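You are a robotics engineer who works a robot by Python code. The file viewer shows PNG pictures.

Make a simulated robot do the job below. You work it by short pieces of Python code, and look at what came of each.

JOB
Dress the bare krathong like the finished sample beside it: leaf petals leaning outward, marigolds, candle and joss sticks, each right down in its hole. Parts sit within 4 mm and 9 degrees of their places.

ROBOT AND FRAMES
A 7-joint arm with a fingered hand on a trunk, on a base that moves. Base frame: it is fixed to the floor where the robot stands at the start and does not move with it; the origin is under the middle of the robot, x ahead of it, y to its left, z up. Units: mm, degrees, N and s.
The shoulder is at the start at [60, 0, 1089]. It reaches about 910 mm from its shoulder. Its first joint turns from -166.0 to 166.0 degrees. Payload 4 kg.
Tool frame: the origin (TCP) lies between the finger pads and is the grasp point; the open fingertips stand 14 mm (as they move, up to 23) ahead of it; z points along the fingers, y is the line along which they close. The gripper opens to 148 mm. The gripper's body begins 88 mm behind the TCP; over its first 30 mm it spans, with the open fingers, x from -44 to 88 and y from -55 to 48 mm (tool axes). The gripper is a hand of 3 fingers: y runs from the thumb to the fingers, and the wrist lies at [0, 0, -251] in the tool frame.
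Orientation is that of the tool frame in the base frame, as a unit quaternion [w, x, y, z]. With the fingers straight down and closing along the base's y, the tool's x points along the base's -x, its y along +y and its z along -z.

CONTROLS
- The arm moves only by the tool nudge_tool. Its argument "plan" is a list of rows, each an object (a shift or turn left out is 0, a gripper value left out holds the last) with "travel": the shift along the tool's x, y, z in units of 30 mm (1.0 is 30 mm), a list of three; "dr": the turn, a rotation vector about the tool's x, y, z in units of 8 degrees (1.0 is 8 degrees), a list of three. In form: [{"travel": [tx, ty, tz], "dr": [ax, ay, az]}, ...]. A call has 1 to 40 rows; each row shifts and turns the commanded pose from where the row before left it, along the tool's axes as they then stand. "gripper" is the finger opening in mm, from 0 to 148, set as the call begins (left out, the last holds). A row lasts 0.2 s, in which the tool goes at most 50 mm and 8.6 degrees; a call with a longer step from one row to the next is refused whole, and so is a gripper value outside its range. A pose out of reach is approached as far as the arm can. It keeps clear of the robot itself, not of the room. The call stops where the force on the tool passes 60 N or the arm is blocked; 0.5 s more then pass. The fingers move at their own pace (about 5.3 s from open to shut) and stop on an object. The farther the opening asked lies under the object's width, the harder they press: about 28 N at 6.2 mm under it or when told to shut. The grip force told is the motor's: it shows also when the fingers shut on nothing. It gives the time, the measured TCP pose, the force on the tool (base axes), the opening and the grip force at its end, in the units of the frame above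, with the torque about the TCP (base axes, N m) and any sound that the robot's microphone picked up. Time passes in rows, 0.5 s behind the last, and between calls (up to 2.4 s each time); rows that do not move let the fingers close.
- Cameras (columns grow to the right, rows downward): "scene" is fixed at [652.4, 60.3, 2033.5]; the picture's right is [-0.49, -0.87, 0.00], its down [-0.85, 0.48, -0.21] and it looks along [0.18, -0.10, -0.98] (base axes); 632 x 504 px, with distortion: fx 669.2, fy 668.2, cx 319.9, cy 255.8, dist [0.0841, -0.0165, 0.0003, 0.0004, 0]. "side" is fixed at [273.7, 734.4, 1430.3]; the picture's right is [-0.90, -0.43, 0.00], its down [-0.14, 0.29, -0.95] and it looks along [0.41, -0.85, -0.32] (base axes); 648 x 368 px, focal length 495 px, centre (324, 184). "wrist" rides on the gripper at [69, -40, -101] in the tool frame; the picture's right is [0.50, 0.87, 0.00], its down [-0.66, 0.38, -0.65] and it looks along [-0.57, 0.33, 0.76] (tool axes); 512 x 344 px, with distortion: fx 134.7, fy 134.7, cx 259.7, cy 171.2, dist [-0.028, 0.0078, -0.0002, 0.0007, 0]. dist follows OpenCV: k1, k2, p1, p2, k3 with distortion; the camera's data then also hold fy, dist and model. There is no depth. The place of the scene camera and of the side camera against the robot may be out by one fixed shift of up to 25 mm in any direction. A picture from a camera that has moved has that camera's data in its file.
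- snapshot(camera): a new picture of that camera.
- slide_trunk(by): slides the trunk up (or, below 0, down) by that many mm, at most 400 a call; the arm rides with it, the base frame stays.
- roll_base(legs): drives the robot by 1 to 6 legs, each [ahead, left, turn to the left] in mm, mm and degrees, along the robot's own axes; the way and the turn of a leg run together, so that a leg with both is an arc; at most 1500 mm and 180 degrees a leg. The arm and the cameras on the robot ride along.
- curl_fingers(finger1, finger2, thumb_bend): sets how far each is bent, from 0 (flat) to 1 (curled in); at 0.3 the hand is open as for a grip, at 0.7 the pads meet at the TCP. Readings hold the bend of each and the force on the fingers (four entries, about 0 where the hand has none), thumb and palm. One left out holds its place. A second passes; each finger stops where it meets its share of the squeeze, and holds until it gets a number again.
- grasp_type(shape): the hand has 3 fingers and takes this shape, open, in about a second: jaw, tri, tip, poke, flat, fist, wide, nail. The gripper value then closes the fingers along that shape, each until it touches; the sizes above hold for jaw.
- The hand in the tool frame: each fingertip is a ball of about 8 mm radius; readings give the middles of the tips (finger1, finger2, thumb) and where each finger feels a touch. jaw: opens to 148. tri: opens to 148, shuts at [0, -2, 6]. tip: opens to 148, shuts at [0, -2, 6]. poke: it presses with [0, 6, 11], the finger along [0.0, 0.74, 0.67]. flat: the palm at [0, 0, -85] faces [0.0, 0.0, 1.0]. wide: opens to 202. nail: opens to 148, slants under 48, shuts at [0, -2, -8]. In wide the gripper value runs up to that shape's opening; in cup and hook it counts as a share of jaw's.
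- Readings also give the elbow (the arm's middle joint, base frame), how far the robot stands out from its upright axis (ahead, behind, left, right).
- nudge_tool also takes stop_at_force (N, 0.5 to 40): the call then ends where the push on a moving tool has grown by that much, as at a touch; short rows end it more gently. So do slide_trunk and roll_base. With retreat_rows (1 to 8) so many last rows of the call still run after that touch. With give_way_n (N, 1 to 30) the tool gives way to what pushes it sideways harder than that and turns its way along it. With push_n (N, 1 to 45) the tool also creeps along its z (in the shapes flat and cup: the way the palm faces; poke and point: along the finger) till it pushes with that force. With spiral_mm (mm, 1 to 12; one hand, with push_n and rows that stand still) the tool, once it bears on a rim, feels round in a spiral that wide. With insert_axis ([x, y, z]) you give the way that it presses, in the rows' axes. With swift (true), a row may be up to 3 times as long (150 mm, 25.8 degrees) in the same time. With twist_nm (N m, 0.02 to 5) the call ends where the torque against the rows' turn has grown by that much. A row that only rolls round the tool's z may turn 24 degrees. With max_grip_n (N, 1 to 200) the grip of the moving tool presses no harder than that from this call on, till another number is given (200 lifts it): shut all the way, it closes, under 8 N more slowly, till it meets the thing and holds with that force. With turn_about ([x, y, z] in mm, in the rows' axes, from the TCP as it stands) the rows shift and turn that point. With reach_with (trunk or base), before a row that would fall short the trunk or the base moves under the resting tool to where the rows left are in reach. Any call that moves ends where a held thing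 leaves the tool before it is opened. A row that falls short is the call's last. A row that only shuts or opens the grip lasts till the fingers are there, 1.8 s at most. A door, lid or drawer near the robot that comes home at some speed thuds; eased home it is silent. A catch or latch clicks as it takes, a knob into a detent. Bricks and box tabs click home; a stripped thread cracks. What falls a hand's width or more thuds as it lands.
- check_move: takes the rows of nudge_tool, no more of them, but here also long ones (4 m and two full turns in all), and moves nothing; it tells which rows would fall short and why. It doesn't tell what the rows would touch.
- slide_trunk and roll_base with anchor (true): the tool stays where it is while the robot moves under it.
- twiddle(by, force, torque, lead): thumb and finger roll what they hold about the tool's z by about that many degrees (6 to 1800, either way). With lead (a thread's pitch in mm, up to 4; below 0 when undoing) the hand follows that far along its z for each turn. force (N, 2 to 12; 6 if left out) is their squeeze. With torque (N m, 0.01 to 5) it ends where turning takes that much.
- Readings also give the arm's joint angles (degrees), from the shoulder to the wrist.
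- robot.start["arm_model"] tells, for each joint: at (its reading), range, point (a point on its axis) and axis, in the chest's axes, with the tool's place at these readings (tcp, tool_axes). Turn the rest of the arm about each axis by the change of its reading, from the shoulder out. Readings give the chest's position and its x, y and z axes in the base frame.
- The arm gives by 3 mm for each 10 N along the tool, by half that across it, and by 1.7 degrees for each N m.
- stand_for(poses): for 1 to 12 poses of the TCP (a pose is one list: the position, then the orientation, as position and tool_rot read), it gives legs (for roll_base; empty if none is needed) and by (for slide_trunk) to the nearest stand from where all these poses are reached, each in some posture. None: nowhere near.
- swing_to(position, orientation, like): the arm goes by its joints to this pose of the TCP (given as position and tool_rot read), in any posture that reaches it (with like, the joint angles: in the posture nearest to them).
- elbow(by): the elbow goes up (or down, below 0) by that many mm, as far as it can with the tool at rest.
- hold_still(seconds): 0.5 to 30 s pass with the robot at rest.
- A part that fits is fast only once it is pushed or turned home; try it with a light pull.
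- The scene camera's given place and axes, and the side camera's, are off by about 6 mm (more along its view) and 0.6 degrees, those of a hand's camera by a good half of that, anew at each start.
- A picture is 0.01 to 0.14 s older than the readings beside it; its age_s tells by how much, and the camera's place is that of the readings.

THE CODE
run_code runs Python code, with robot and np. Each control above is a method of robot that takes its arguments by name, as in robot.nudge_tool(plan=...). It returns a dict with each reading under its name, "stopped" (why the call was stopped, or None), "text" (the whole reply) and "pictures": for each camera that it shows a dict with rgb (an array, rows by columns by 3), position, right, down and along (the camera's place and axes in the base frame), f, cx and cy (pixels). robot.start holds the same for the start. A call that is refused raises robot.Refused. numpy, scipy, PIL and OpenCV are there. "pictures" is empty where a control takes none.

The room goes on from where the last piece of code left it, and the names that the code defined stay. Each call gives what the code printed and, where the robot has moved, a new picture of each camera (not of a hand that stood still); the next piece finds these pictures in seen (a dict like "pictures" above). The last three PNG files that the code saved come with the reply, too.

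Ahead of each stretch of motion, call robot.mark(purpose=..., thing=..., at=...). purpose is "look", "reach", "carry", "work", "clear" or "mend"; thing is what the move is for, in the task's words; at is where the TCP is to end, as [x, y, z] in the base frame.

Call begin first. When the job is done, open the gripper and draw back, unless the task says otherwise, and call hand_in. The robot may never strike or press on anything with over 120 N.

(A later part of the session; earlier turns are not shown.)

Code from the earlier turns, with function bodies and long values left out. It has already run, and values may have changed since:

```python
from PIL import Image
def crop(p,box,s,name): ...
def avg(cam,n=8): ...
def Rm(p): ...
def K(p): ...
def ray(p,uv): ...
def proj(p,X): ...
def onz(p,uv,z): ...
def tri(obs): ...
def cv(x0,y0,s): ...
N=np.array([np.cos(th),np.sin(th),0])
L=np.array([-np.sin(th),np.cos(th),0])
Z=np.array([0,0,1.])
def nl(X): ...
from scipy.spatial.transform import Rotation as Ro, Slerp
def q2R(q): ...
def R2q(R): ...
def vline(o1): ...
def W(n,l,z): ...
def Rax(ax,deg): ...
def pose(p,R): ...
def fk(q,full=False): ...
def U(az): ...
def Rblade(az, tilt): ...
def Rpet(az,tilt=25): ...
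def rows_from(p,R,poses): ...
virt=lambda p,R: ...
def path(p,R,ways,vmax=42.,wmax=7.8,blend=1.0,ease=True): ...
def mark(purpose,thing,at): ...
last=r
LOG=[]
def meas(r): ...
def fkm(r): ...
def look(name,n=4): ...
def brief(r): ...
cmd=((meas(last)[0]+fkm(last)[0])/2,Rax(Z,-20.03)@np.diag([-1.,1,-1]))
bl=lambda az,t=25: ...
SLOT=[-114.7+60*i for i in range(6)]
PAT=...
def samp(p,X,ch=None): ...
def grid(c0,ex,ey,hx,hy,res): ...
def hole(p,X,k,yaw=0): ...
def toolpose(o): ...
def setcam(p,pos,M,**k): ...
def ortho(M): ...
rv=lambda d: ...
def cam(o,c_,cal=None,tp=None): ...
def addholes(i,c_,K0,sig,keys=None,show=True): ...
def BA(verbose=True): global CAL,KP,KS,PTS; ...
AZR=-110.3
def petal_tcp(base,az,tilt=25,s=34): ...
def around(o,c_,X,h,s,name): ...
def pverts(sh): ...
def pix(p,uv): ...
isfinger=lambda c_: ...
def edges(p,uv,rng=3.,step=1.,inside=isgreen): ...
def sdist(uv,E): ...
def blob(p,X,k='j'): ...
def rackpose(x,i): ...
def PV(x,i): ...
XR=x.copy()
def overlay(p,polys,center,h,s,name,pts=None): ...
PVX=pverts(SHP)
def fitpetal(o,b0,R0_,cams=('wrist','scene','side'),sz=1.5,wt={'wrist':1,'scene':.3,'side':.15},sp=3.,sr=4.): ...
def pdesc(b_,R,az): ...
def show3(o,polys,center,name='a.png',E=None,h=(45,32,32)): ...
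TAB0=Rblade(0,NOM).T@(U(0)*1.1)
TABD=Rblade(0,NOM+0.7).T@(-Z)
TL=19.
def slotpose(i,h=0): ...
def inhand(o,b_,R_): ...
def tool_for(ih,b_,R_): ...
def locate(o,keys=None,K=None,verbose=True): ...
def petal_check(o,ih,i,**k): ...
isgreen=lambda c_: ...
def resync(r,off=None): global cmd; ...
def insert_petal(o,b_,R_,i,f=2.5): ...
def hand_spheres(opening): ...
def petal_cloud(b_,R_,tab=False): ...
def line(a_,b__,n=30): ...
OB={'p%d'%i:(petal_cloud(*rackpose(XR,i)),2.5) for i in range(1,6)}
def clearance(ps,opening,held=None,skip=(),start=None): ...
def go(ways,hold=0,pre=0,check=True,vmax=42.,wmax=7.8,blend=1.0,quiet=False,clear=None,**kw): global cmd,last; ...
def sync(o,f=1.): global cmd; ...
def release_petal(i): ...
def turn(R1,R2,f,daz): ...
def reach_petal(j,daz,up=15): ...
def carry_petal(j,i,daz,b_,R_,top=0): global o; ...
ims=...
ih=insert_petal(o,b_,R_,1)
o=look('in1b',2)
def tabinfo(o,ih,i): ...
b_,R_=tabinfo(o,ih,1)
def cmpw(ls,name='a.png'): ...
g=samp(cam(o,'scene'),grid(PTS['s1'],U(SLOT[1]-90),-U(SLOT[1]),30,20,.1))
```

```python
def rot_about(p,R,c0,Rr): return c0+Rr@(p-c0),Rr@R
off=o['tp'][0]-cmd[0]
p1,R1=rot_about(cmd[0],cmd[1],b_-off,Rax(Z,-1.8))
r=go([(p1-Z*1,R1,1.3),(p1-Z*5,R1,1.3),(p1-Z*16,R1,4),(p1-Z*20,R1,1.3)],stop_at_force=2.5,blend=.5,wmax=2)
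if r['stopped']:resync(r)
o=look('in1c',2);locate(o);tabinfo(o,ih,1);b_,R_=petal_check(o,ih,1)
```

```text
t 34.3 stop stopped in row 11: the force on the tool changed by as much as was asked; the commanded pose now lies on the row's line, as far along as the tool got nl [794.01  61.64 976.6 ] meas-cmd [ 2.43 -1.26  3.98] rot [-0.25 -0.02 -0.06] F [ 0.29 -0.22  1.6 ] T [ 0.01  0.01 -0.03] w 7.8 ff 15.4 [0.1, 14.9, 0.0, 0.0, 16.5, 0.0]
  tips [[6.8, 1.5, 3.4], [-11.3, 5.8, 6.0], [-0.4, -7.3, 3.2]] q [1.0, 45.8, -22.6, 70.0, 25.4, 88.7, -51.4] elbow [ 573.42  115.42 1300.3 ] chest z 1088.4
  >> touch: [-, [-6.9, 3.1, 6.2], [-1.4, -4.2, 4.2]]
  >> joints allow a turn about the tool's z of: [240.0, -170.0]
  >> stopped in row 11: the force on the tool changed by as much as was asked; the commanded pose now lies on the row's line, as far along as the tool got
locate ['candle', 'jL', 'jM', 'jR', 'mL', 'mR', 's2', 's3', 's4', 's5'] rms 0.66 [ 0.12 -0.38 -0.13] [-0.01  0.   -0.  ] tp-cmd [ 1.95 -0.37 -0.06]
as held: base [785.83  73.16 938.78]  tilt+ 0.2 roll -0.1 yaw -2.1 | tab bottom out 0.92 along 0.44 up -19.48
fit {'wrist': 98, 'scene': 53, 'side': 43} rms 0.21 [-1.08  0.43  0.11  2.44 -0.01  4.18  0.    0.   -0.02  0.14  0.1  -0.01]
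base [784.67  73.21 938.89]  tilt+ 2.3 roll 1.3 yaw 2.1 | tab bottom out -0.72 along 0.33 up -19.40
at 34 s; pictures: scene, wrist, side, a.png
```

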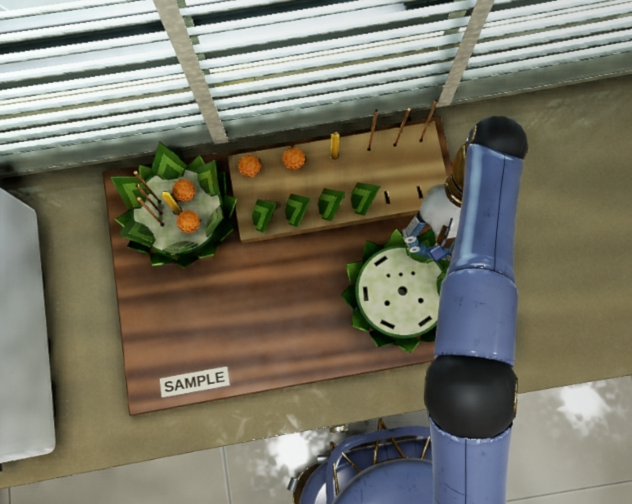

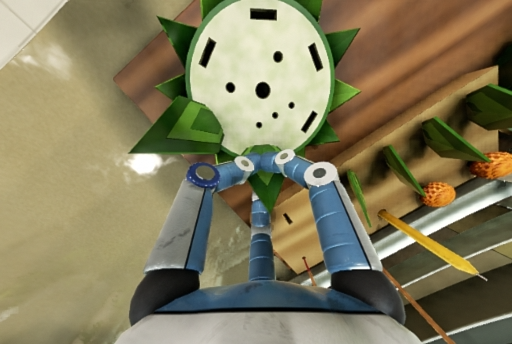

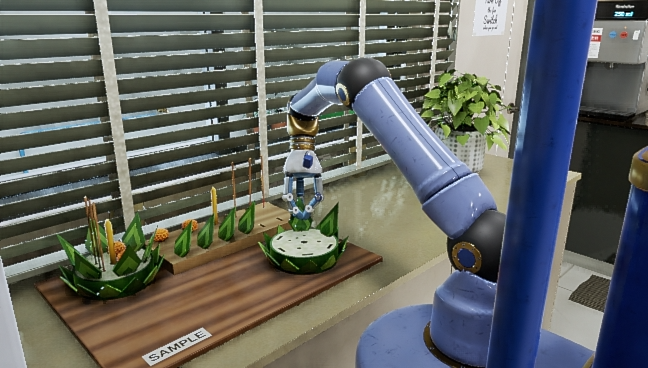

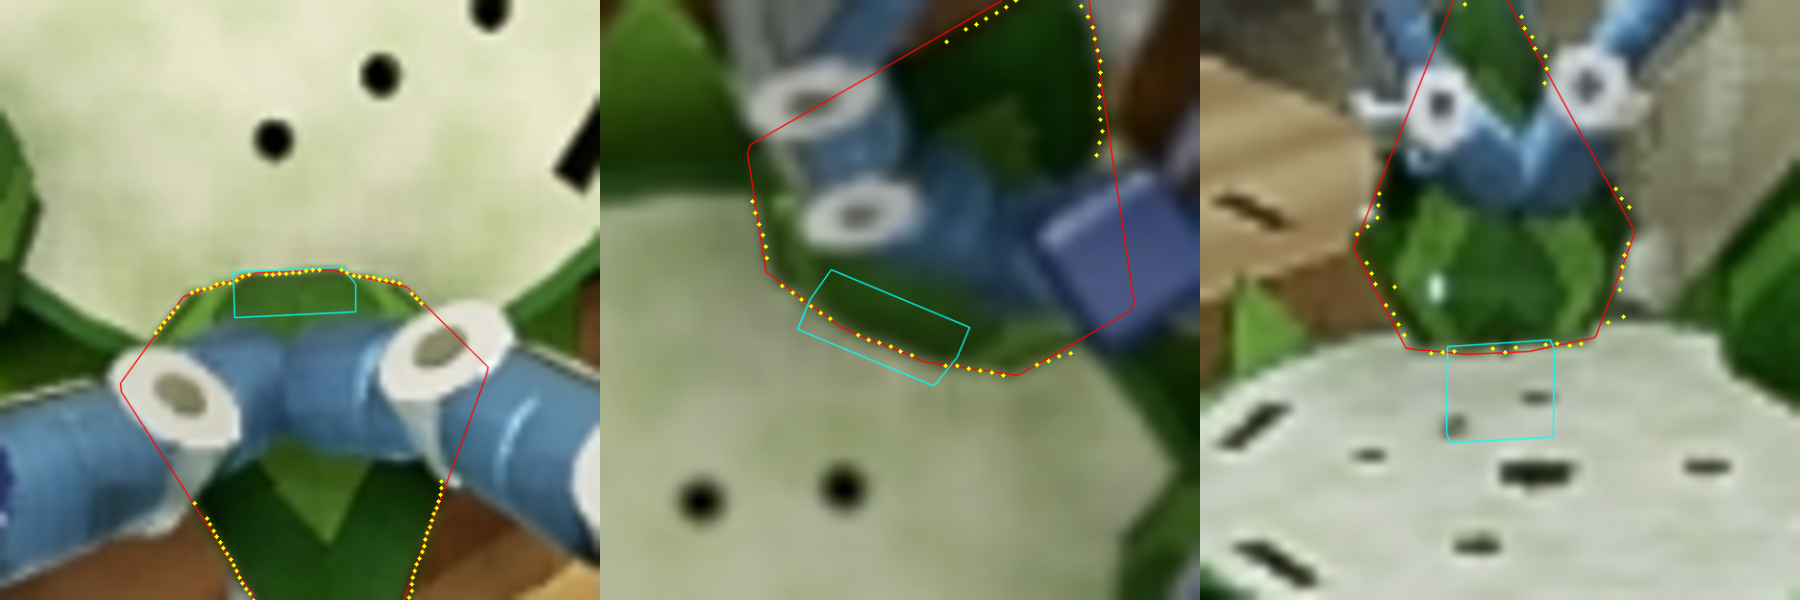

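```python
TL=16.7
TABV=np.array([TAB0+[sx*10,0,0]+sy*2.4*np.cross([1,0,0],TABD)+TABD*d for sx in(1,-1) for sy in (1,-1) for d in (0,TL)])
def reach_petal(j,daz,up=15):
    global o
    g=petal_tcp(rackpose(XR,j)[0]+L*0.6+N*0.7-Z*.7,AZR);Rp=Rpet(AZR);pre=g+bl(AZR,29)*68
    mark('reach','leaf petal',g)
    ways=[(cmd[0]*(1-f)+pre*f+Z*up*k,turn(cmd[1],Rp,h,daz)) for f,h,k in((.1,.2,1),(.5,.58,1),(.85,.9,.6))]+[(pre,Rp),(g+bl(AZR,29)*12,Rp,22),(g,Rp,12)]
    go(ways,clear=(32,))
    o=look('at',2);locate(o);b_,R_,E=fitpetal(o,*rackpose(XR,j),sz=.5);d=nl(o['tp'][0]-b_);print(pdesc(b_,R_,AZR),d)
    assert np.linalg.norm(d-[.7,-13.3,36.5])<3.5
    return b_,R_
def carry_petal(j,i,daz,b_,R_,top=0,grip=True):
    global o,ih
    if grip:go([],hold=1,gripper=0,max_grip_n=15)
    o=look('grip',2);locate(o,verbose=False);b_,R_,E=fitpetal(o,b_,R_,cams=('wrist',),sz=.4);print(pdesc(b_,R_,AZR))
    assert min(np.array(last['finger forces'])[[1,4]])>4
    R_=Slerp([0,1],Ro.from_matrix([R_,Rax(Z,-2)@Rax(U(AZR),-3)@Rblade(AZR,29)]))(.7).as_matrix()
    ih=inhand(o,b_,R_);OB.pop('p%d'%j,None)
    t=tool_for(ih,*slotpose(i,TL+4.5));mark('carry','leaf petal',tool_for(ih,*slotpose(i))[0])
    a_=cmd[0]+Z*25;e=t[0]+Z*(16+top);m=np.r_[a_[:2],max(e[2],a_[2]+20)]
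    ways=[(a_,cmd[1],9)]+[(m*(1-f)+e*f+Z*dz,turn(cmd[1],t[1],h,daz)) for f,h,dz in ((.12,.08,-5),(.55,.55,4),(.95,.93,-3))]+[(t[0]+Z*10,t[1],30),(t[0],t[1],10)]
    held=np.c_[petal_cloud(*ih,tab=True),np.full(len(petal_cloud(*ih,tab=True)),2)]
    ps=path(*cmd,ways);assert clearance(ps[4:],10,held,start=ps[3])>2
    go(ways)
    o=look('hov');locate(o);return petal_check(o,ih,i,sz=.6)
def insert_petal(o,b_,R_,i,f=2.5):
    ih=inhand(o,b_,R_);off=o['tp'][0]-cmd[0];dR=cmd[1]@o['tp'][1].T
    T=lambda h,v:(lambda t:(t[0]-off,dR@t[1],v))(tool_for(ih,*slotpose(i,h)))
    r=go([T(TL+2,2.5),T(TL-3,1.4),T(2,4.5),T(-2.5,1.4)],stop_at_force=f,blend=.5,wmax=2.5)
    z=(meas(r)[0][2]+fkm(r)[0][2])/2;print('base height over the disc: %.1f'%(z-tool_for(ih,*slotpose(i,0))[0][2]))
    if r['stopped']:resync(r)
    return ih
sync(o,.5)
release_petal(1)
b_,R_=reach_petal(2,-55,up=22)
b_,R_=carry_petal(2,2,115,b_,R_,top=10)
```

```text
clearance (12 rows) {'k1': (13.6, 0), 'p2': (6.2, 10), 'p3': (19.5, 11), 'rack': (12.7, 11)}
t 39.3 stop None nl [899.82 139.61 960.8 ] meas-cmd [-0.42 -1.77 -1.65] rot [0.14 0.07 0.24] F [-0.96  0.93 -0.1 ] T [-0.01 -0.03 -0.03] w 32.8 ff 0.2 [0.1, 0.1, 0.0, 0.0, 0.0, 0.0]
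  tips [[20.9, 10.9, 4.8], [-20.9, 11.8, 6.4], [0.3, -24.3, 5.5]] q [-3.3, 53.5, -25.7, 59.8, 45.3, 81.0, 4.2] elbow [ 598.33  131.08 1261.7 ] chest z 1088.4
  >> joints allow a turn about the tool's z of: [170.0, -190.0]
locate ['candle', 'jL', 'jM', 'mL', 's3', 's4', 's5'] rms 1.38 [ 0.21 -0.75  0.51] [ 0.01  0.03 -0.09] tp-cmd [-0.19 -2.03 -0.67]
fit {'wrist': 92, 'scene': 41, 'side': 18} rms 0.45 [ 0.39 -0.4   0.06  0.41 -0.89  0.43  0.    0.   -0.14 -0.    0.01 -0.01]
base [900.25 154.44 925.56]  tilt+ 4.6 roll 0.5 yaw 0.6 [ -0.21 -15.09  36.22]
t 41.2 stop None nl [899.66 139.77 960.7 ] meas-cmd [-0.58 -1.61 -1.75] rot [0.12 0.09 0.2 ] F [-0.25 -0.19  0.2 ] T [ 0.01  0.03 -0.06] w 10.9 ff 15.0 [9.5, 14.7, 0.0, 0.1, 10.7, 0.0]
  tips [[6.7, 1.6, 1.8], [-9.4, 5.8, 5.6], [0.1, -9.2, 3.7]] q [-3.3, 53.4, -25.7, 59.9, 45.3, 81.0, 4.2] elbow [ 597.32  132.74 1264.1 ] chest z 1088.4
  >> mean force: [0.01, 0.11, 0.05]
  >> touch: [[1.9, 2.5, 4.9], [-5.6, 4.2, 5.5], [-3.2, -6.0, 4.3]]
  >> joints allow a turn about the tool's z of: [170.0, -190.0]
fit {'wrist': 102} rms 0.45 [-0.5   0.36 -0.04 -0.74  1.08  1.7  -0.   -0.  ]
base [899.66 154.62 925.52]  tilt+ 3.5 roll -0.3 yaw 2.3
clearance (16 rows) {'p3': (10.2, 2), 'rack': (27.5, 0), 'disc': (2.8, 15), 'k1': (21.6, 15)}
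t 45.7 stop None nl [801.99 138.03 996.5 ] meas-cmd [-0.99  1.59 -0.93] rot [0.15 0.14 0.17] F [0.14 0.79 0.2 ] T [-0.01  0.01 -0.02] w 10.5 ff 14.9 [11.2, 17.0, 0.1, 0.1, 10.4, 0.0]
  tips [[6.6, 2.3, 3.4], [-10.1, 5.5, 4.8], [0.1, -9.2, 3.7]] q [-13.2, 46.9, -17.7, 62.7, 4.7, 92.7, -88.5] elbow [ 570.23  182.89 1296.1 ] chest z 1087.5
  >> touch: [[1.4, 2.6, 6.1], [-6.0, 4.1, 5.5], [-2.4, -6.2, 4.1]]
  >> joints allow a turn about the tool's z of: [290.0, -100.0]
locate ['candle', 'jL', 'jM', 'mR', 's3', 's4', 's5'] rms 0.85 [ 0.54 -0.73 -0.12] [ 0.   -0.01 -0.1 ] tp-cmd [ 0.15  0.66 -1.55]
fit {'wrist': 88, 'scene': 0, 'side': 19} rms 0.44 [-0.84 -1.04 -0.15 -1.73  0.35 -0.89 -0.   -0.    0.    0.   -0.04  0.  ]
base [790.24 131.12 958.81]  tilt+ 1.4 roll -1.5 yaw -0.9 | tab bottom out -0.86 along -0.77 up 2.84
at 46 s; pictures: scene, wrist, side, a.png
```

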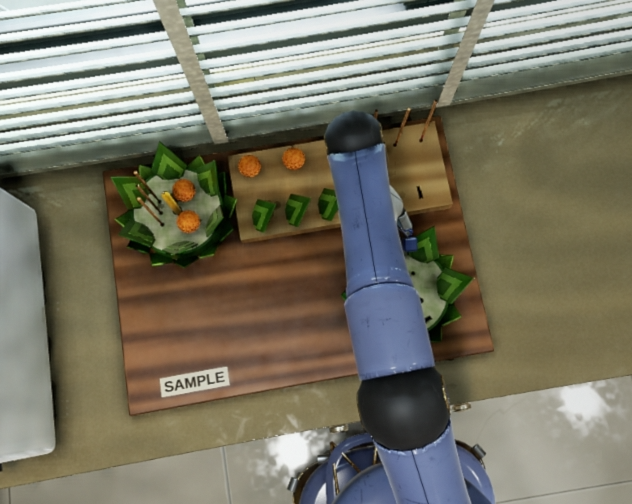

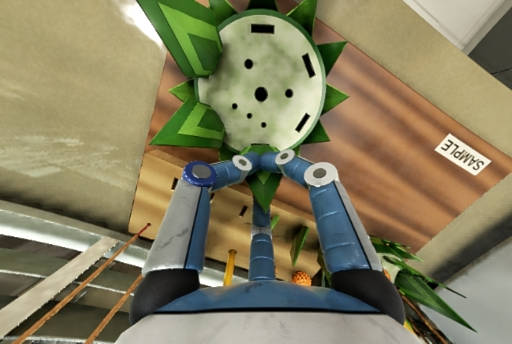

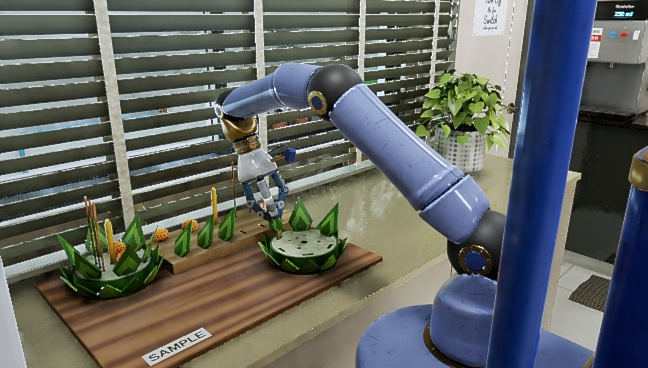

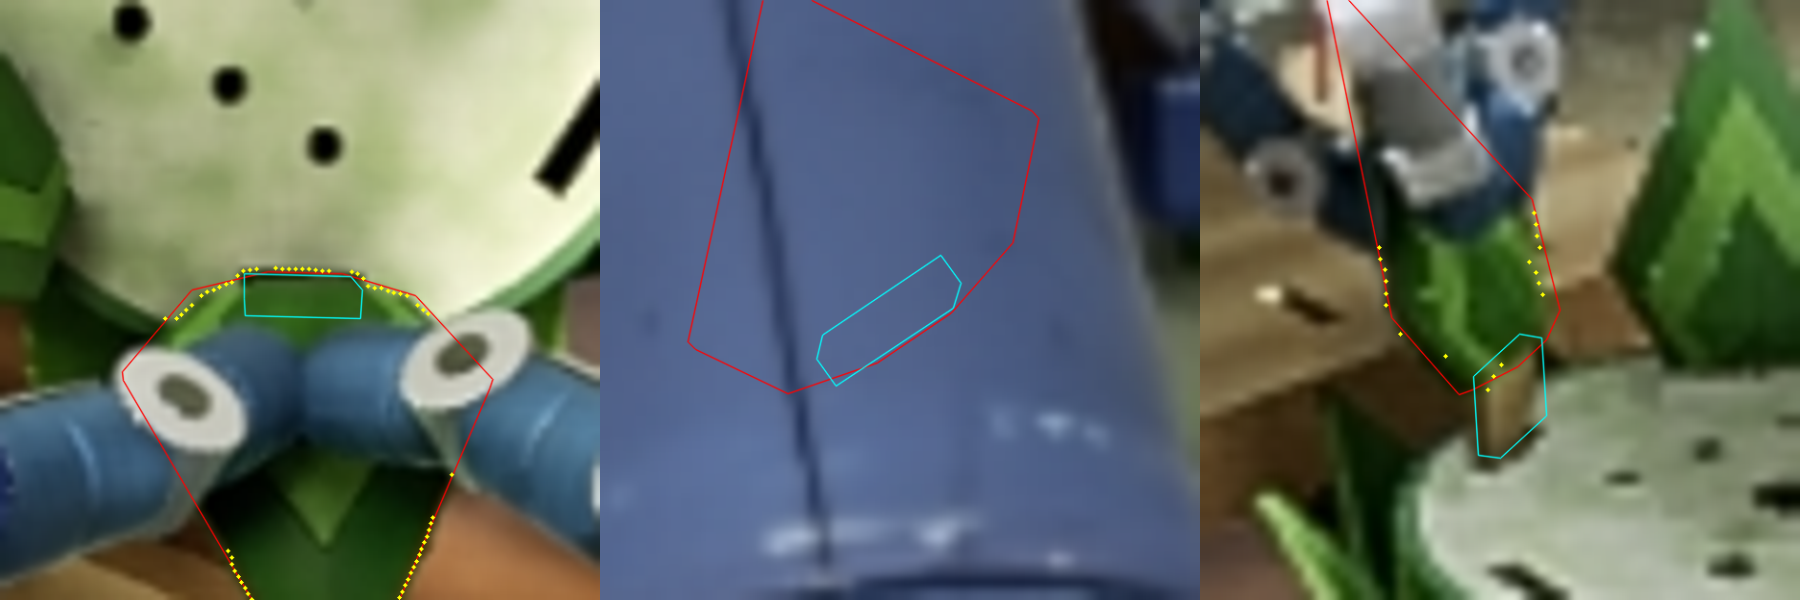

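```python
_edges=edges
MASK=[]
def edges(p,uv,rng=3.,**k):
    E=_edges(p,uv,rng,**k)
    for V in MASK:
        if len(E):E=E[sdist(proj(p,V),E)>1.2]
    return E
def slotV(i): az=SLOT[i]+KS[0];return np.array([PTS['s%d'%i]+U(az)*a_*3.4+U(az+90)*b*11.8 for a_ in(1,-1) for b in(1,-1)])
MASK=[slotV(2)]
b_,R_=petal_check(o,ih,2,sz=.6)
tabinfo(o,ih,2)
cmpw(LOG[-2:],'b.png')
```

```text
fit {'wrist': 70, 'scene': 0, 'side': 18} rms 0.27 [-0.07 -1.15 -0.11 -1.2  -0.96  0.23 -0.   -0.    0.    0.   -0.03 -0.  ]
base [791.01 131.27 958.86]  tilt+ 0.1 roll -1.1 yaw 0.3 | tab bottom out 0.30 along -0.80 up 2.91
as held: base [790.68 132.38 958.97]  tilt+ 0.9 roll 0.2 yaw 0.0 | tab bottom out 0.21 along 0.71 up 3.00
at 46 s; pictures: a.png, b.png
```

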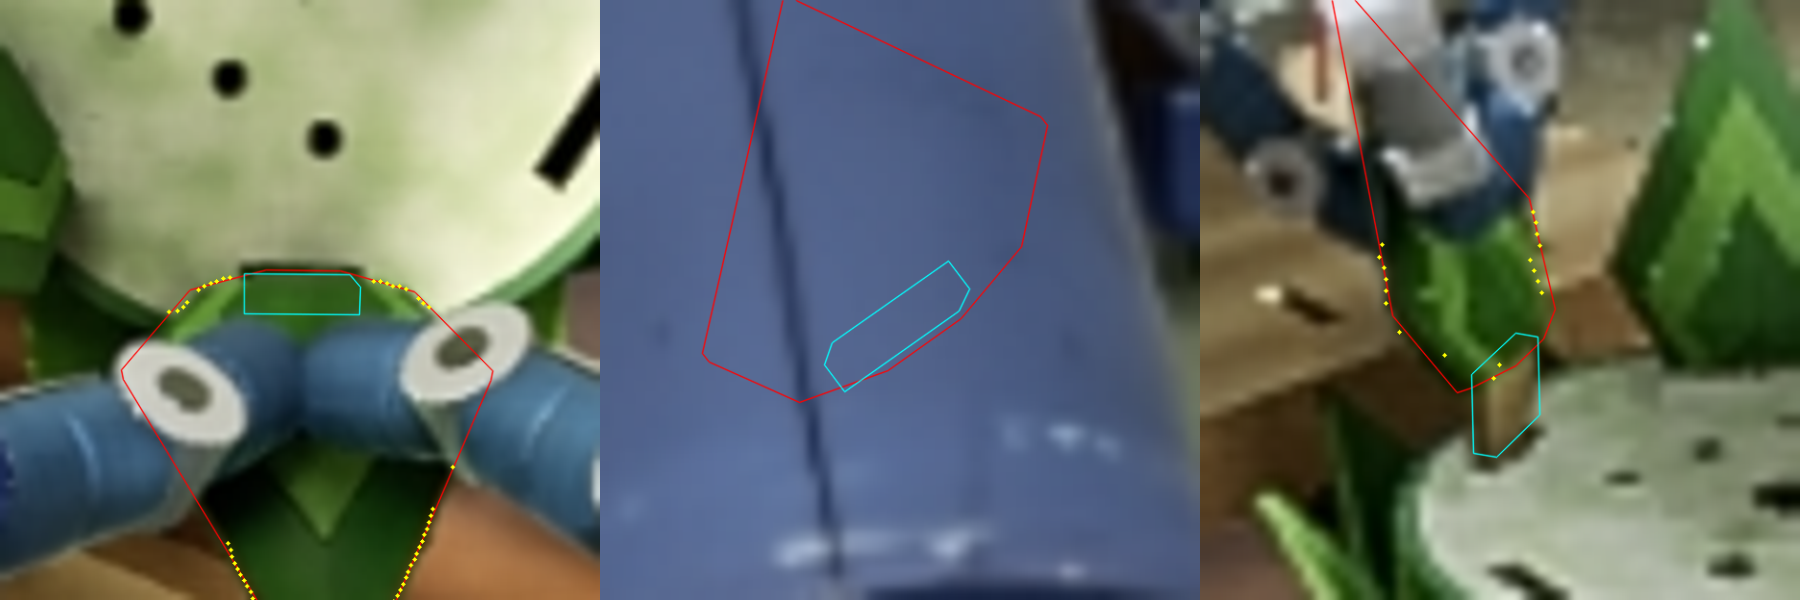

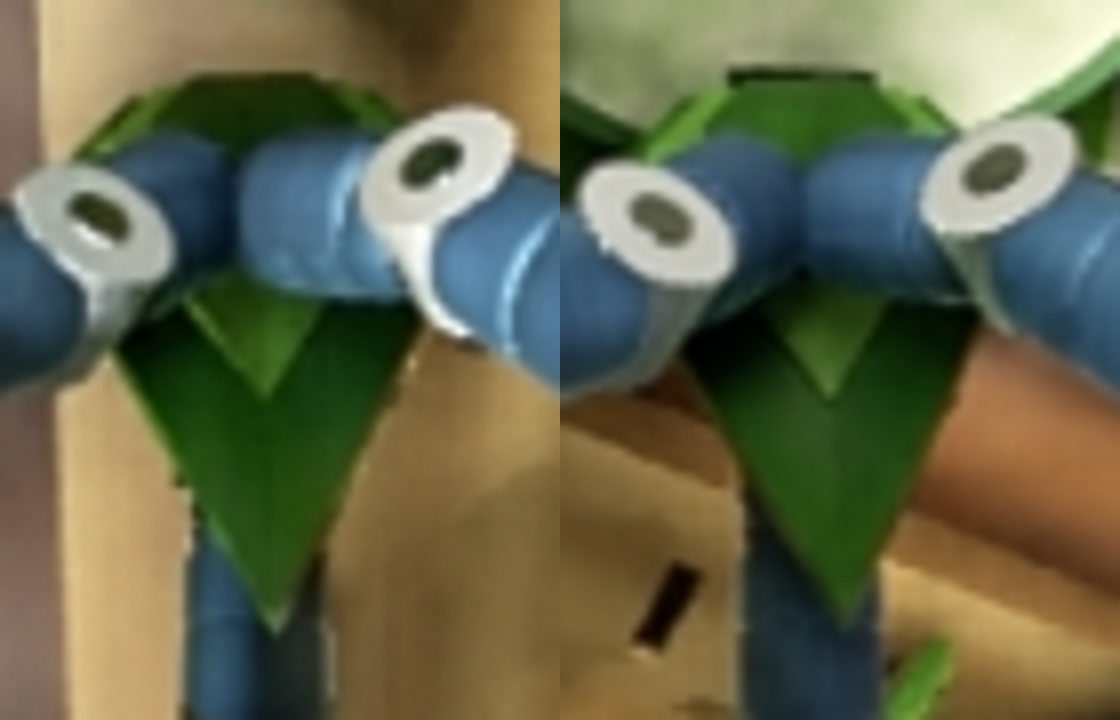

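```python
ih=insert_petal(o,b_+U(SLOT[2])*0.35,R_,2)
MASK=[]
o=look('in2',2);locate(o);tabinfo(o,ih,2);b_,R_=petal_check(o,ih,2)
```

```text
t 48.6 stop stopped in row 11: the force on the tool changed by as much as was asked; the commanded pose now lies on the row's line, as far along as the tool got nl [804.   135.02 975.1 ] meas-cmd [ 0.95 -1.15 -0.09] rot [-0.04  0.06  0.35] F [-0.57 -0.2   1.8 ] T [-0.01  0.01  0.  ] w 9.6 ff 14.9 [11.0, 17.8, 0.1, 0.1, 12.3, 0.0]
  tips [[6.6, 2.3, 3.4], [-10.1, 5.5, 4.8], [0.1, -9.2, 3.7]] q [-12.4, 48.6, -17.1, 63.3, 5.1, 91.2, -88.9] elbow [ 577.85  184.73 1284.1 ] chest z 1087.5
  >> touch: [[2.5, 2.9, 6.2], [-5.4, 4.0, 5.3], [-2.6, -4.9, 4.2]]
  >> joints allow a turn about the tool's z of: [290.0, -100.0]
  >> stopped in row 11: the force on the tool changed by as much as was asked; the commanded pose now lies on the row's line, as far along as the tool got
base height over the disc: -0.9
locate ['candle', 'jL', 'jM', 'mR', 's2', 's3', 's4', 's5'] rms 1.36 [-0.41  0.01  0.57] [-0.01 -0.   -0.05] tp-cmd [-0.18 -0.5   0.83]
as held: base [790.51 130.39 939.13]  tilt+ 0.6 roll -0.2 yaw 0.2 | tab bottom out -0.68 along -1.14 up -16.84
fit {'wrist': 88, 'scene': 0, 'side': 14} rms 0.38 [-0.32  0.41 -0.76 -0.23  0.87 -0.32 -0.   -0.    0.    0.   -0.02  0.01]
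base [790.07 130.67 938.37]  tilt+ 1.5 roll -0.3 yaw -0.1 | tab bottom out -1.22 along -0.75 up -17.61
at 49 s; pictures: scene, wrist, side, a.png
```

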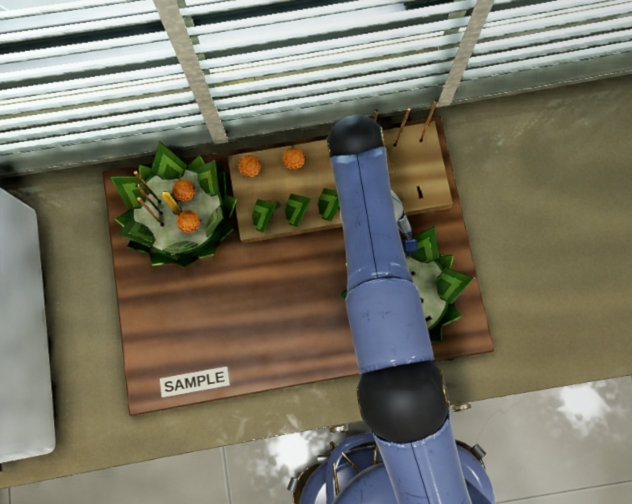

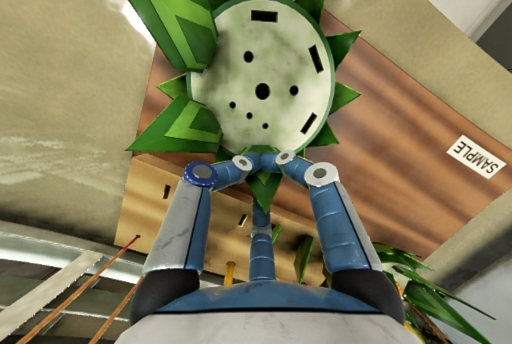

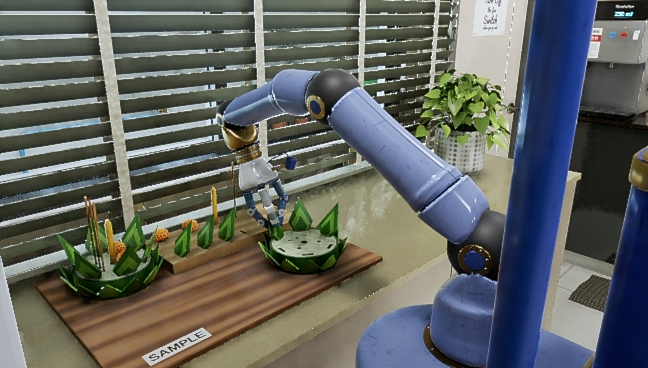

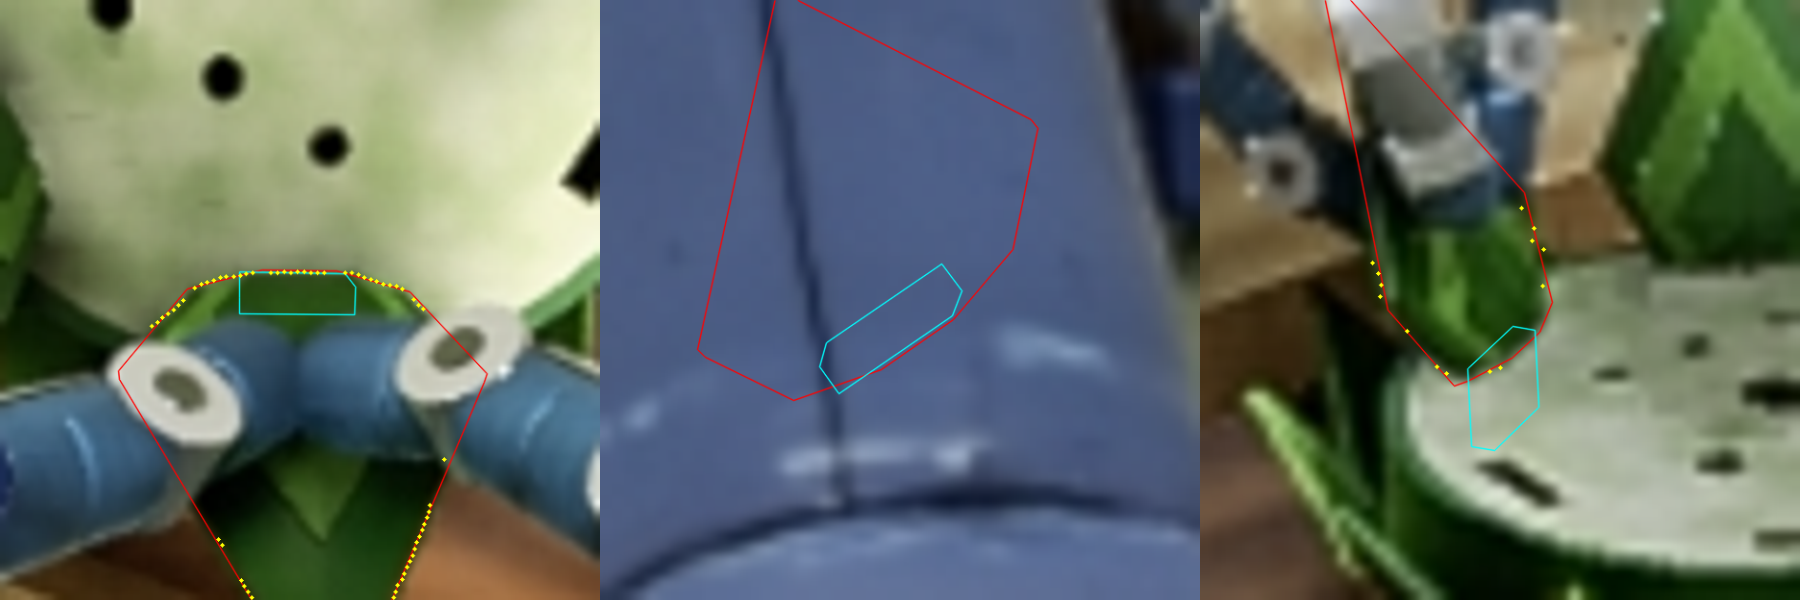

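```python
FREE=[k for k in PAT if k not in('s0','s1','s2')]
_locate=locate
def locate(o,keys=None,**k): return _locate(o,keys or FREE,**k)
sync(o,.3)
release_petal(2)
b_,R_=reach_petal(3,-115,up=25)
def carry_petal(j,i,daz,b_,R_,top=0,grip=True,side=np.zeros(3)):
    global o,ih,MASK
    if grip:go([],hold=1,gripper=0,max_grip_n=15)
    o=look('grip',2);locate(o,verbose=False);b_,R_,E=fitpetal(o,b_,R_,cams=('wrist',),sz=.4);print(pdesc(b_,R_,AZR))
    assert min(np.array(last['finger forces'])[[1,4]])>4
    R_=Slerp([0,1],Ro.from_matrix([R_,Rax(Z,-2)@Rax(U(AZR),-3)@Rblade(AZR,29)]))(.7).as_matrix()
    ih=inhand(o,b_,R_);OB.pop('p%d'%j,None)
    t=tool_for(ih,*slotpose(i,TL+5));mark('carry','leaf petal',tool_for(ih,*slotpose(i))[0])
    a_=cmd[0]+Z*25;e=t[0]+Z*(16+top);m=np.r_[a_[:2],max(e[2],a_[2]+20)]
    ways=[(a_,cmd[1],9)]+[(m*(1-f)+e*f+Z*dz+side*k,turn(cmd[1],t[1],h,daz)) for f,h,dz,k in ((.12,.08,-5-top*.2,0),(.55,.55,4,1),(.93,.93,-3-top*.5,.2))]+[(t[0]+Z*10,t[1],30),(t[0],t[1],10)]
    held=np.c_[petal_cloud(*ih,tab=True),np.full(len(petal_cloud(*ih,tab=True)),2)]
    ps=path(*cmd,ways);assert clearance(ps[4:],10,held,start=ps[3],skip=('disc',))>6
    go(ways)
    FREE.remove('s%d'%i);MASK=[slotV(i)]
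    o=look('hov');locate(o);out=petal_check(o,ih,i,sz=.6);tabinfo(o,ih,i);cmpw(LOG[-2:],'b.png');MASK=[];return out
b_,R_=carry_petal(3,5,-65,b_,R_,top=70)
```

```text
clearance (20 rows) {'k2': (13.5, 0), 'p3': (5.5, 18), 'p4': (19.4, 19), 'rack': (12.7, 19)}
Traceback (most recent call last):
  File "code32", line 7, in <module>
    b_,R_=reach_petal(3,-115,up=25)
          ~~~~~~~~~~~^^^^^^^^^^^^^^
  File "code29", line 9, in reach_petal
    go(ways,clear=(32,))
    ~~^^^^^^^^^^^^^^^^^^
  File "code23", line 51, in go
    if not c_.startswith('every row'): raise RuntimeError(c_)
                                       ^^^^^^^^^^^^^^^^^^^^^^
RuntimeError: would fall short: row 4 (row 4: joint 6 at its end (1 is at the shoulder); short by 3.0 mm and 3.0 degrees; another posture of the arm reaches the last pose; with reach_with the robot looks for a place from which the rows are in reach)
fingertips at the last pose, as now bent (base frame): [[939.0, -107.0, 963.0], [908.0, -131.0, 948.0], [900.0, -93.0, 963.0]]
at 51 s; pictures: scene, wrist, side
```

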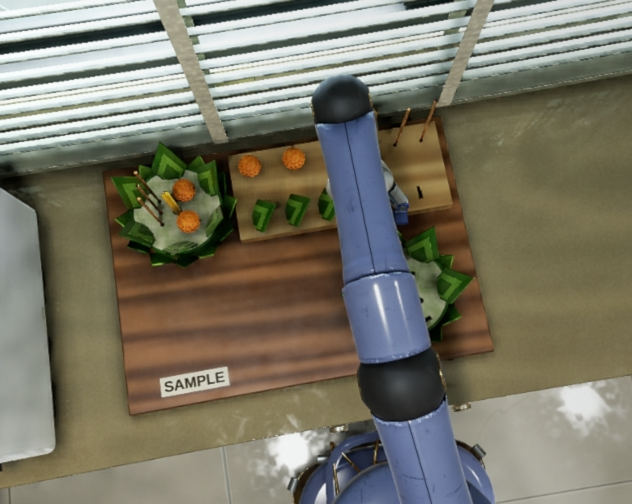

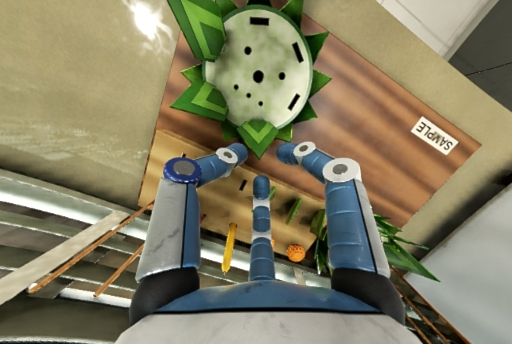

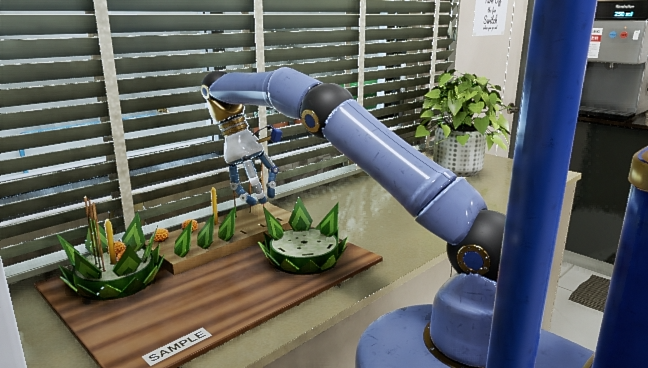

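```python
def swing_of(R):
    z=-R[:,2];ax=np.cross(Z,z);s=np.linalg.norm(ax);v=ax/s*np.arctan2(s,z[2]) if s>1e-9 else np.zeros(3)
    Rt=Ro.from_rotvec(-v).as_matrix()@R;return v,np.degrees(np.arctan2(Rt[1,0],Rt[0,0]))
def Rdown(yaw): return np.array([U(yaw),U(yaw-90),-Z]).T   # yaw = azimuth of the tool's x
def turn(R1,R2,f,daz=0):
    v1,y1=swing_of(R1);v2,y2=swing_of(R2);d=(y2-y1-daz+180)%360-180+daz
    return Ro.from_rotvec(v1*(1-f)+v2*f).as_matrix()@Rdown(y1+d*f)
b_,R_=reach_petal(3,-115,up=10)
b_,R_=None,None
def carry_petal(j,i,daz,b_,R_,top=0,grip=True,side=np.zeros(3)):
    global o,ih,MASK
    if grip:go([],hold=1,gripper=0,max_grip_n=15)
    o=look('grip',2);locate(o,verbose=False);b_,R_,E=fitpetal(o,b_,R_,cams=('wrist',),sz=.4);print(pdesc(b_,R_,AZR))
    assert min(np.array(last['finger forces'])[[1,4]])>4
    R_=Slerp([0,1],Ro.from_matrix([R_,Rax(Z,-2)@Rax(U(AZR),-3)@Rblade(AZR,29)]))(.7).as_matrix()
    ih=inhand(o,b_,R_);OB.pop('p%d'%j,None)
    t=tool_for(ih,*slotpose(i,TL+5));mark('carry','leaf petal',tool_for(ih,*slotpose(i))[0])
    a_=cmd[0]+Z*25;e=t[0]+Z*(16+top);m=np.r_[a_[:2],max(e[2],a_[2]+20)]
    ways=[(a_,cmd[1],9)]+[(m*(1-f)+e*f+Z*dz+side*k,turn(cmd[1],t[1],h,daz)) for f,h,dz,k in ((.12,.08,-5-top*.2,0),(.55,.55,4,1),(.93,.93,-3-top*.5,.2))]+[(t[0]+Z*10,t[1],30),(t[0],t[1],10)]
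    held=np.c_[petal_cloud(*ih,tab=True),np.full(len(petal_cloud(*ih,tab=True)),2)]
    ps=path(*cmd,ways);assert clearance(ps[4:],10,held,start=ps[3],skip=('disc',))>6
    go(ways)
    FREE.remove('s%d'%i);MASK=[slotV(i)]
    o=look('hov');locate(o);out=petal_check(o,ih,i,sz=.6);tabinfo(o,ih,i);cmpw(LOG[-2:],'b.png');MASK=[];return out
b_,R_=carry_petal(3,5,-65,*rackpose(XR,3),top=70)
```

```text
clearance (20 rows) {'p3': (5.5, 18), 'k2': (13.4, 0), 'p4': (19.4, 19), 'rack': (12.7, 19)}
t 55.3 stop None nl [899.36 198.71 960.9 ] meas-cmd [-1.    1.65 -1.55] rot [-0.07  0.03  0.07] F [-0.57 -0.2   0.2 ] T [ 0.   -0.01  0.04] w 30.7 ff 0.0 [0.1, 0.0, 0.1, 0.1, 0.0, 0.0]
  tips [[20.7, 12.0, 5.2], [-21.6, 12.5, 6.0], [-0.4, -24.3, 6.6]] q [-8.2, 51.3, -23.1, 63.2, 44.2, 76.6, 8.8] elbow [ 593.28  160.79 1276.  ] chest z 1087.9
  >> joints allow a turn about the tool's z of: [170.0, -220.0]
locate ['mL', 'mR', 's3', 's4', 's5'] rms 0.55 [-1.19 -0.56  0.12] [ 0.02 -0.01  0.11] tp-cmd [-1.37  0.98 -1.13]
fit {'wrist': 91, 'scene': 26, 'side': 11} rms 0.50 [ 0.1   0.09  0.04  0.37 -1.61  2.71 -0.    0.   -2.97 -0.17  0.04 -0.  ]
base [899.94 210.5  925.54]  tilt+ 4.1 roll 1.4 yaw 3.6 [ -0.96 -12.46  35.78]
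t 57.0 stop None nl [899.26 198.68 960.7 ] meas-cmd [-1.09  1.62 -1.75] rot [-0.07  0.03  0.07] F [-1.36 -0.05  0.5 ] T [-0.03  0.01 -0.01] w 6.5 ff 15.3 [10.7, 15.4, 0.0, 0.0, 13.1, 0.1]
  tips [[6.8, 2.7, 2.6], [-10.0, 7.3, 6.0], [0.1, -8.5, 5.1]] q [-8.2, 51.2, -23.1, 63.3, 44.2, 76.6, 8.8] elbow [ 593.28  160.79 1276.  ] chest z 1087.9
  >> mean force: [-0.15, 0.07, 0.14]
  >> touch: [[2.6, 2.2, 4.0], [-6.0, 4.5, 5.7], [-1.9, -3.8, 4.8]]
  >> joints allow a turn about the tool's z of: [170.0, -220.0]
fit {'wrist': 86} rms 0.44 [ 0.81  0.53 -0.03 -1.69  0.81  3.61  0.   -0.  ]
base [900.46 211.15 925.47]  tilt+ 1.3 roll -0.2 yaw 4.4
clearance (12 rows) {'p4': (20.0, 0), 'k2': (10.5, 3), 'k0': (22.1, 11)}
t 60.7 stop None nl [671.8  82.  997.1] meas-cmd [-0.19  1.3  -0.14] rot [ 0.1  -0.   -0.04] F [0.02 0.54 0.  ] T [ 0.    0.   -0.03] w 5.4 ff 14.6 [10.7, 17.3, 0.0, 0.0, 13.8, 0.0]
  tips [[5.7, 4.2, 3.5], [-12.1, 5.7, 6.0], [-1.0, -6.6, 5.5]] q [-27.9, -2.2, -43.9, 135.1, 23.8, 30.2, 59.2] elbow [ 332.82  117.95 1425.  ] chest z 1087.4
  >> touch: [[1.5, 4.2, 6.2], [-6.5, 3.2, 5.6], [-2.0, -3.9, 5.3]]
  >> joints allow a turn about the tool's z of: [110.0, -320.0]
locate ['candle', 'jL', 'jM', 'jR', 'mL', 'mR', 's3', 's4'] rms 0.64 [ 0.11 -0.6   0.11] [-0.01 -0.    0.03] tp-cmd [0.8  0.99 0.29]
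fit {'wrist': 57, 'scene': 0, 'side': 9} rms 0.27 [ 0.37  1.83 -0.08  2.53  0.61  1.34 -0.   -0.   -0.   -0.   -0.   -0.  ]
base [684.18  86.09 961.18]  tilt+ 0.3 roll -2.6 yaw 1.3 | tab bottom out -1.55 along -3.12 up 5.24
as held: base [684.44  84.25 961.26]  tilt+ 0.7 roll -0.0 yaw -0.0 | tab bottom out -1.15 along -0.61 up 5.29
at 61 s; pictures: scene, wrist, side, a.png, b.png
```

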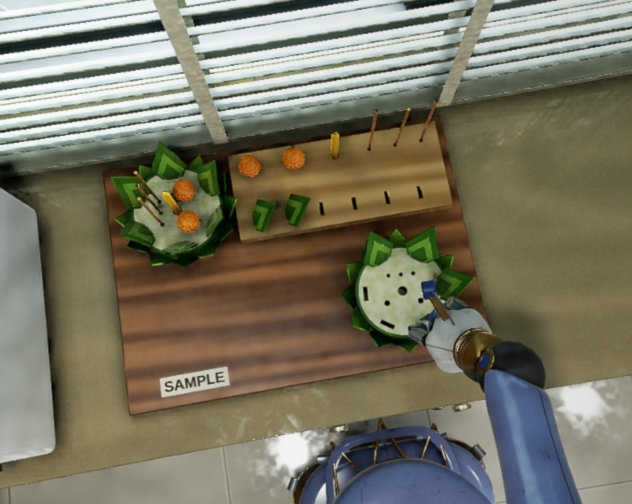

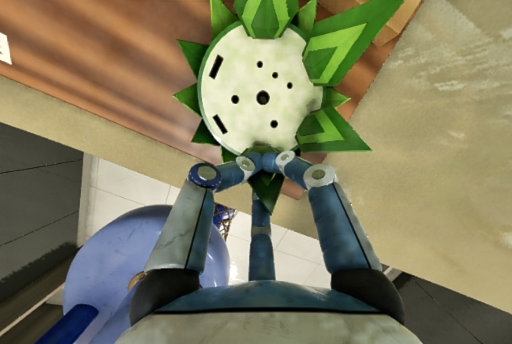

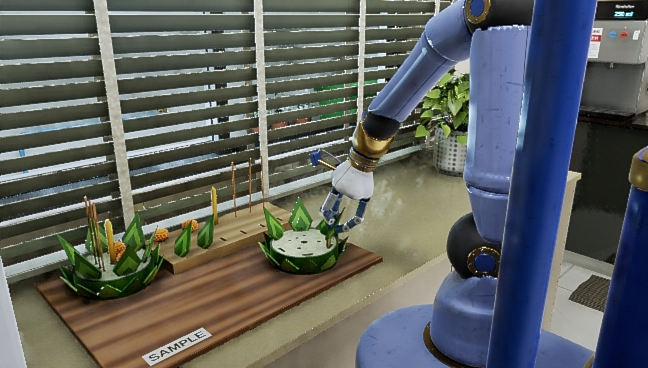

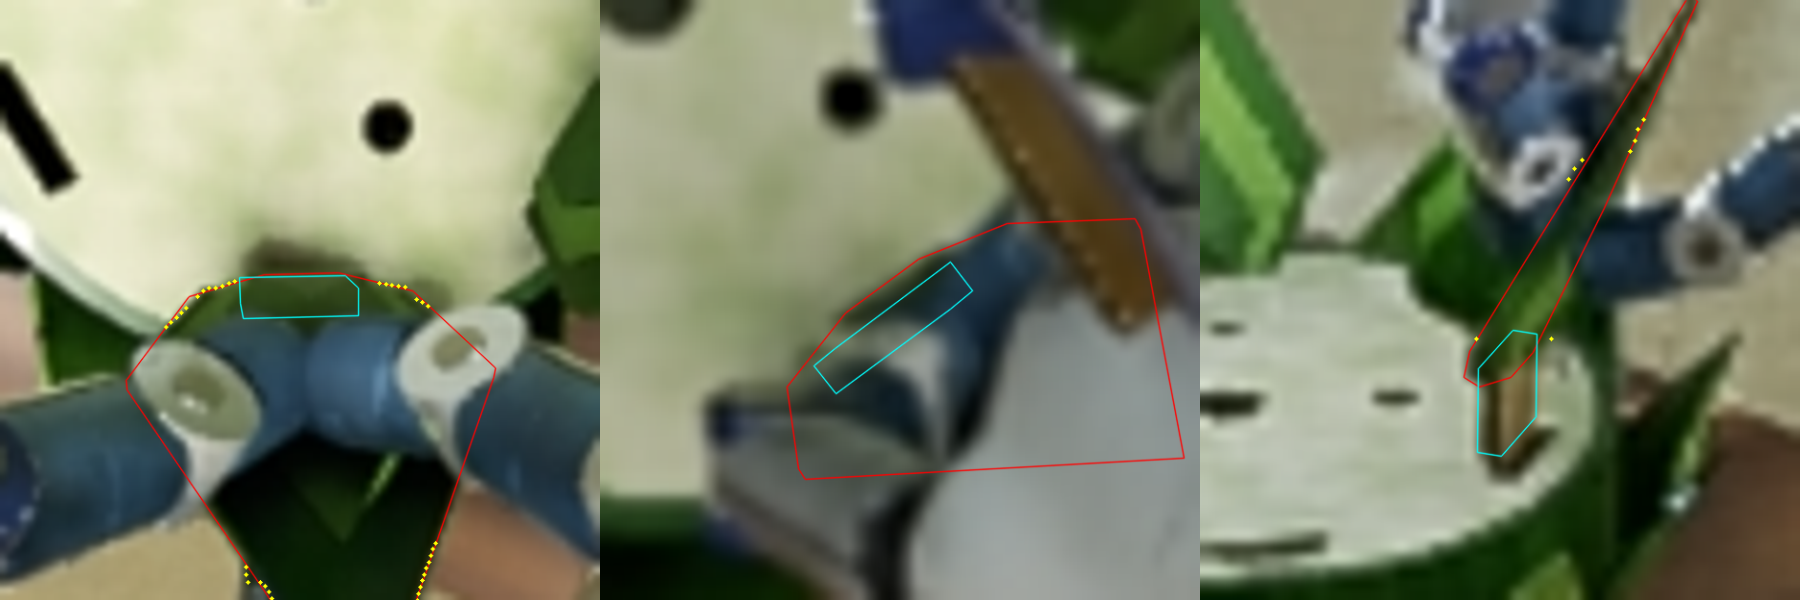

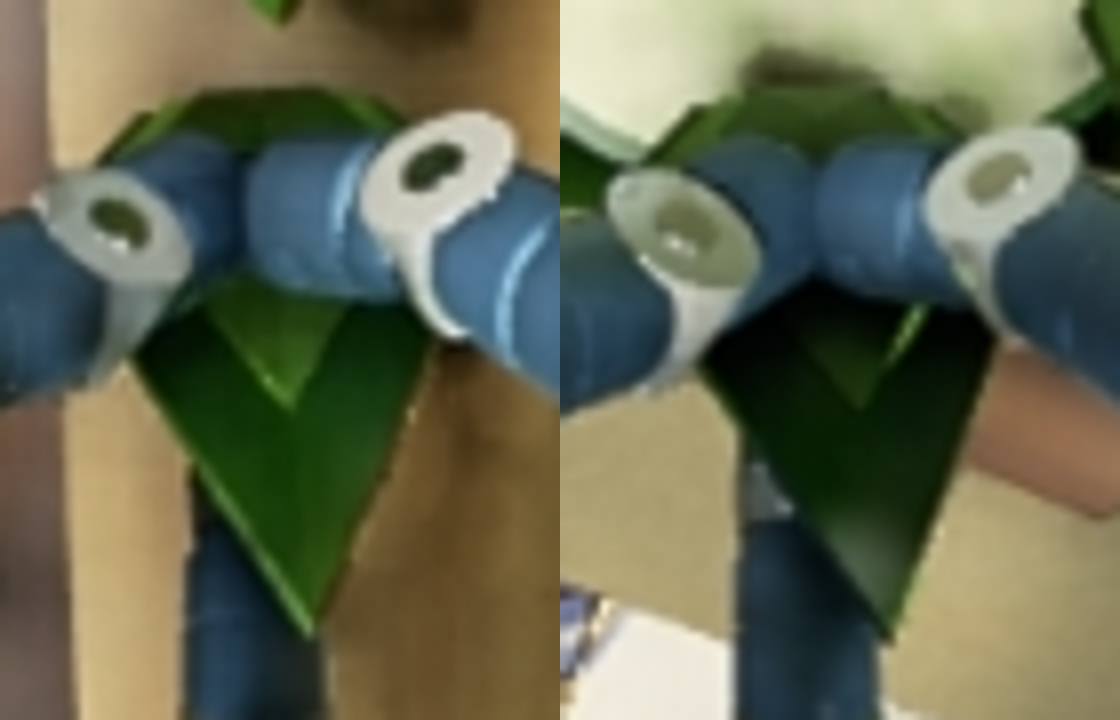

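```python
isgreen=lambda c_:(c_[1]>1.2*c_[0]+3)&(c_[1]>1.3*c_[2]+2)
_edges.__defaults__=(3.,1.,isgreen)
MASK=[slotV(5)];b2_,R2_=petal_check(o,ih,5,sz=.6);MASK=[]
print(proj(cam(o,'wrist'),b2_+PVX[[0,2,12,13]]@R2_.T))
tb=lambda b,R:b+R@(TAB0+TABD*TL)
assert np.linalg.norm(tb(b2_,R2_)-tb(b_,R_))<1.0
ih=insert_petal(o,b2_,R2_,5)
o=look('in5',2);locate(o);tabinfo(o,ih,5);b_,R_=petal_check(o,ih,5)
```

```text
fit {'wrist': 73, 'scene': 0, 'side': 8} rms 0.29 [ 0.13  1.79 -0.09  2.5   1.64  1.2  -0.   -0.    0.    0.    0.02  0.01]
base [683.97  85.98 961.17]  tilt+ -0.7 roll -2.7 yaw 1.1 | tab bottom out -1.01 along -3.11 up 5.25
[[255.6  146.26]
 [266.78 146.01]
 [271.38 214.08]
 [271.17 215.39]]
t 62.5 stop stopped in row 6: the force on the tool changed by as much as was asked; the commanded pose now lies on the row's line, as far along as the tool got nl [669.23  81.2  989.9 ] meas-cmd [-0.86  1.82 17.44] rot [-0.03 -0.14  0.03] F [-0.67  0.4   1.  ] T [ 0.01  0.   -0.01] w 5.8 ff 15.2 [0.1, 14.4, 0.1, 0.0, 15.2, 0.0]
  tips [[5.6, 1.1, 3.4], [-10.7, 5.7, 5.7], [-1.0, -6.6, 5.5]] q [-28.2, -3.6, -43.2, 138.5, 23.1, 24.4, 60.0] elbow [ 325.21  115.16 1426.3 ] chest z 1087.4
  >> touch: [-, [-7.5, 4.4, 5.9], [-0.6, -2.9, 4.7]]
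  >> joints allow a turn about the tool's z of: [110.0, -320.0]
  >> stopped in row 6: the force on the tool changed by as much as was asked; the commanded pose now lies on the row's line, as far along as the tool got
base height over the disc: 14.9
locate ['candle', 'jL', 'jM', 'jR', 'mL', 'mR', 's3', 's4'] rms 0.77 [ 0.41 -0.83  0.62] [-0.02 -0.01  0.11] tp-cmd [0.08 1.26 0.78]
as held: base [682.97  83.61 954.94]  tilt+ 0.8 roll -0.0 yaw 0.3 | tab bottom out 0.42 along -0.61 up -1.03
fit {'wrist': 80, 'scene': 0, 'side': 9} rms 0.31 [ 0.6  -0.83 -0.78 -2.11 -1.77  2.96  0.   -0.   -0.    0.   -0.03 -0.01]
base [683.82  83.03 954.17]  tilt+ 2.4 roll 2.2 yaw 3.3 | tab bottom out -0.59 along 0.97 up -1.81
at 63 s; pictures: scene, wrist, side, a.png
```

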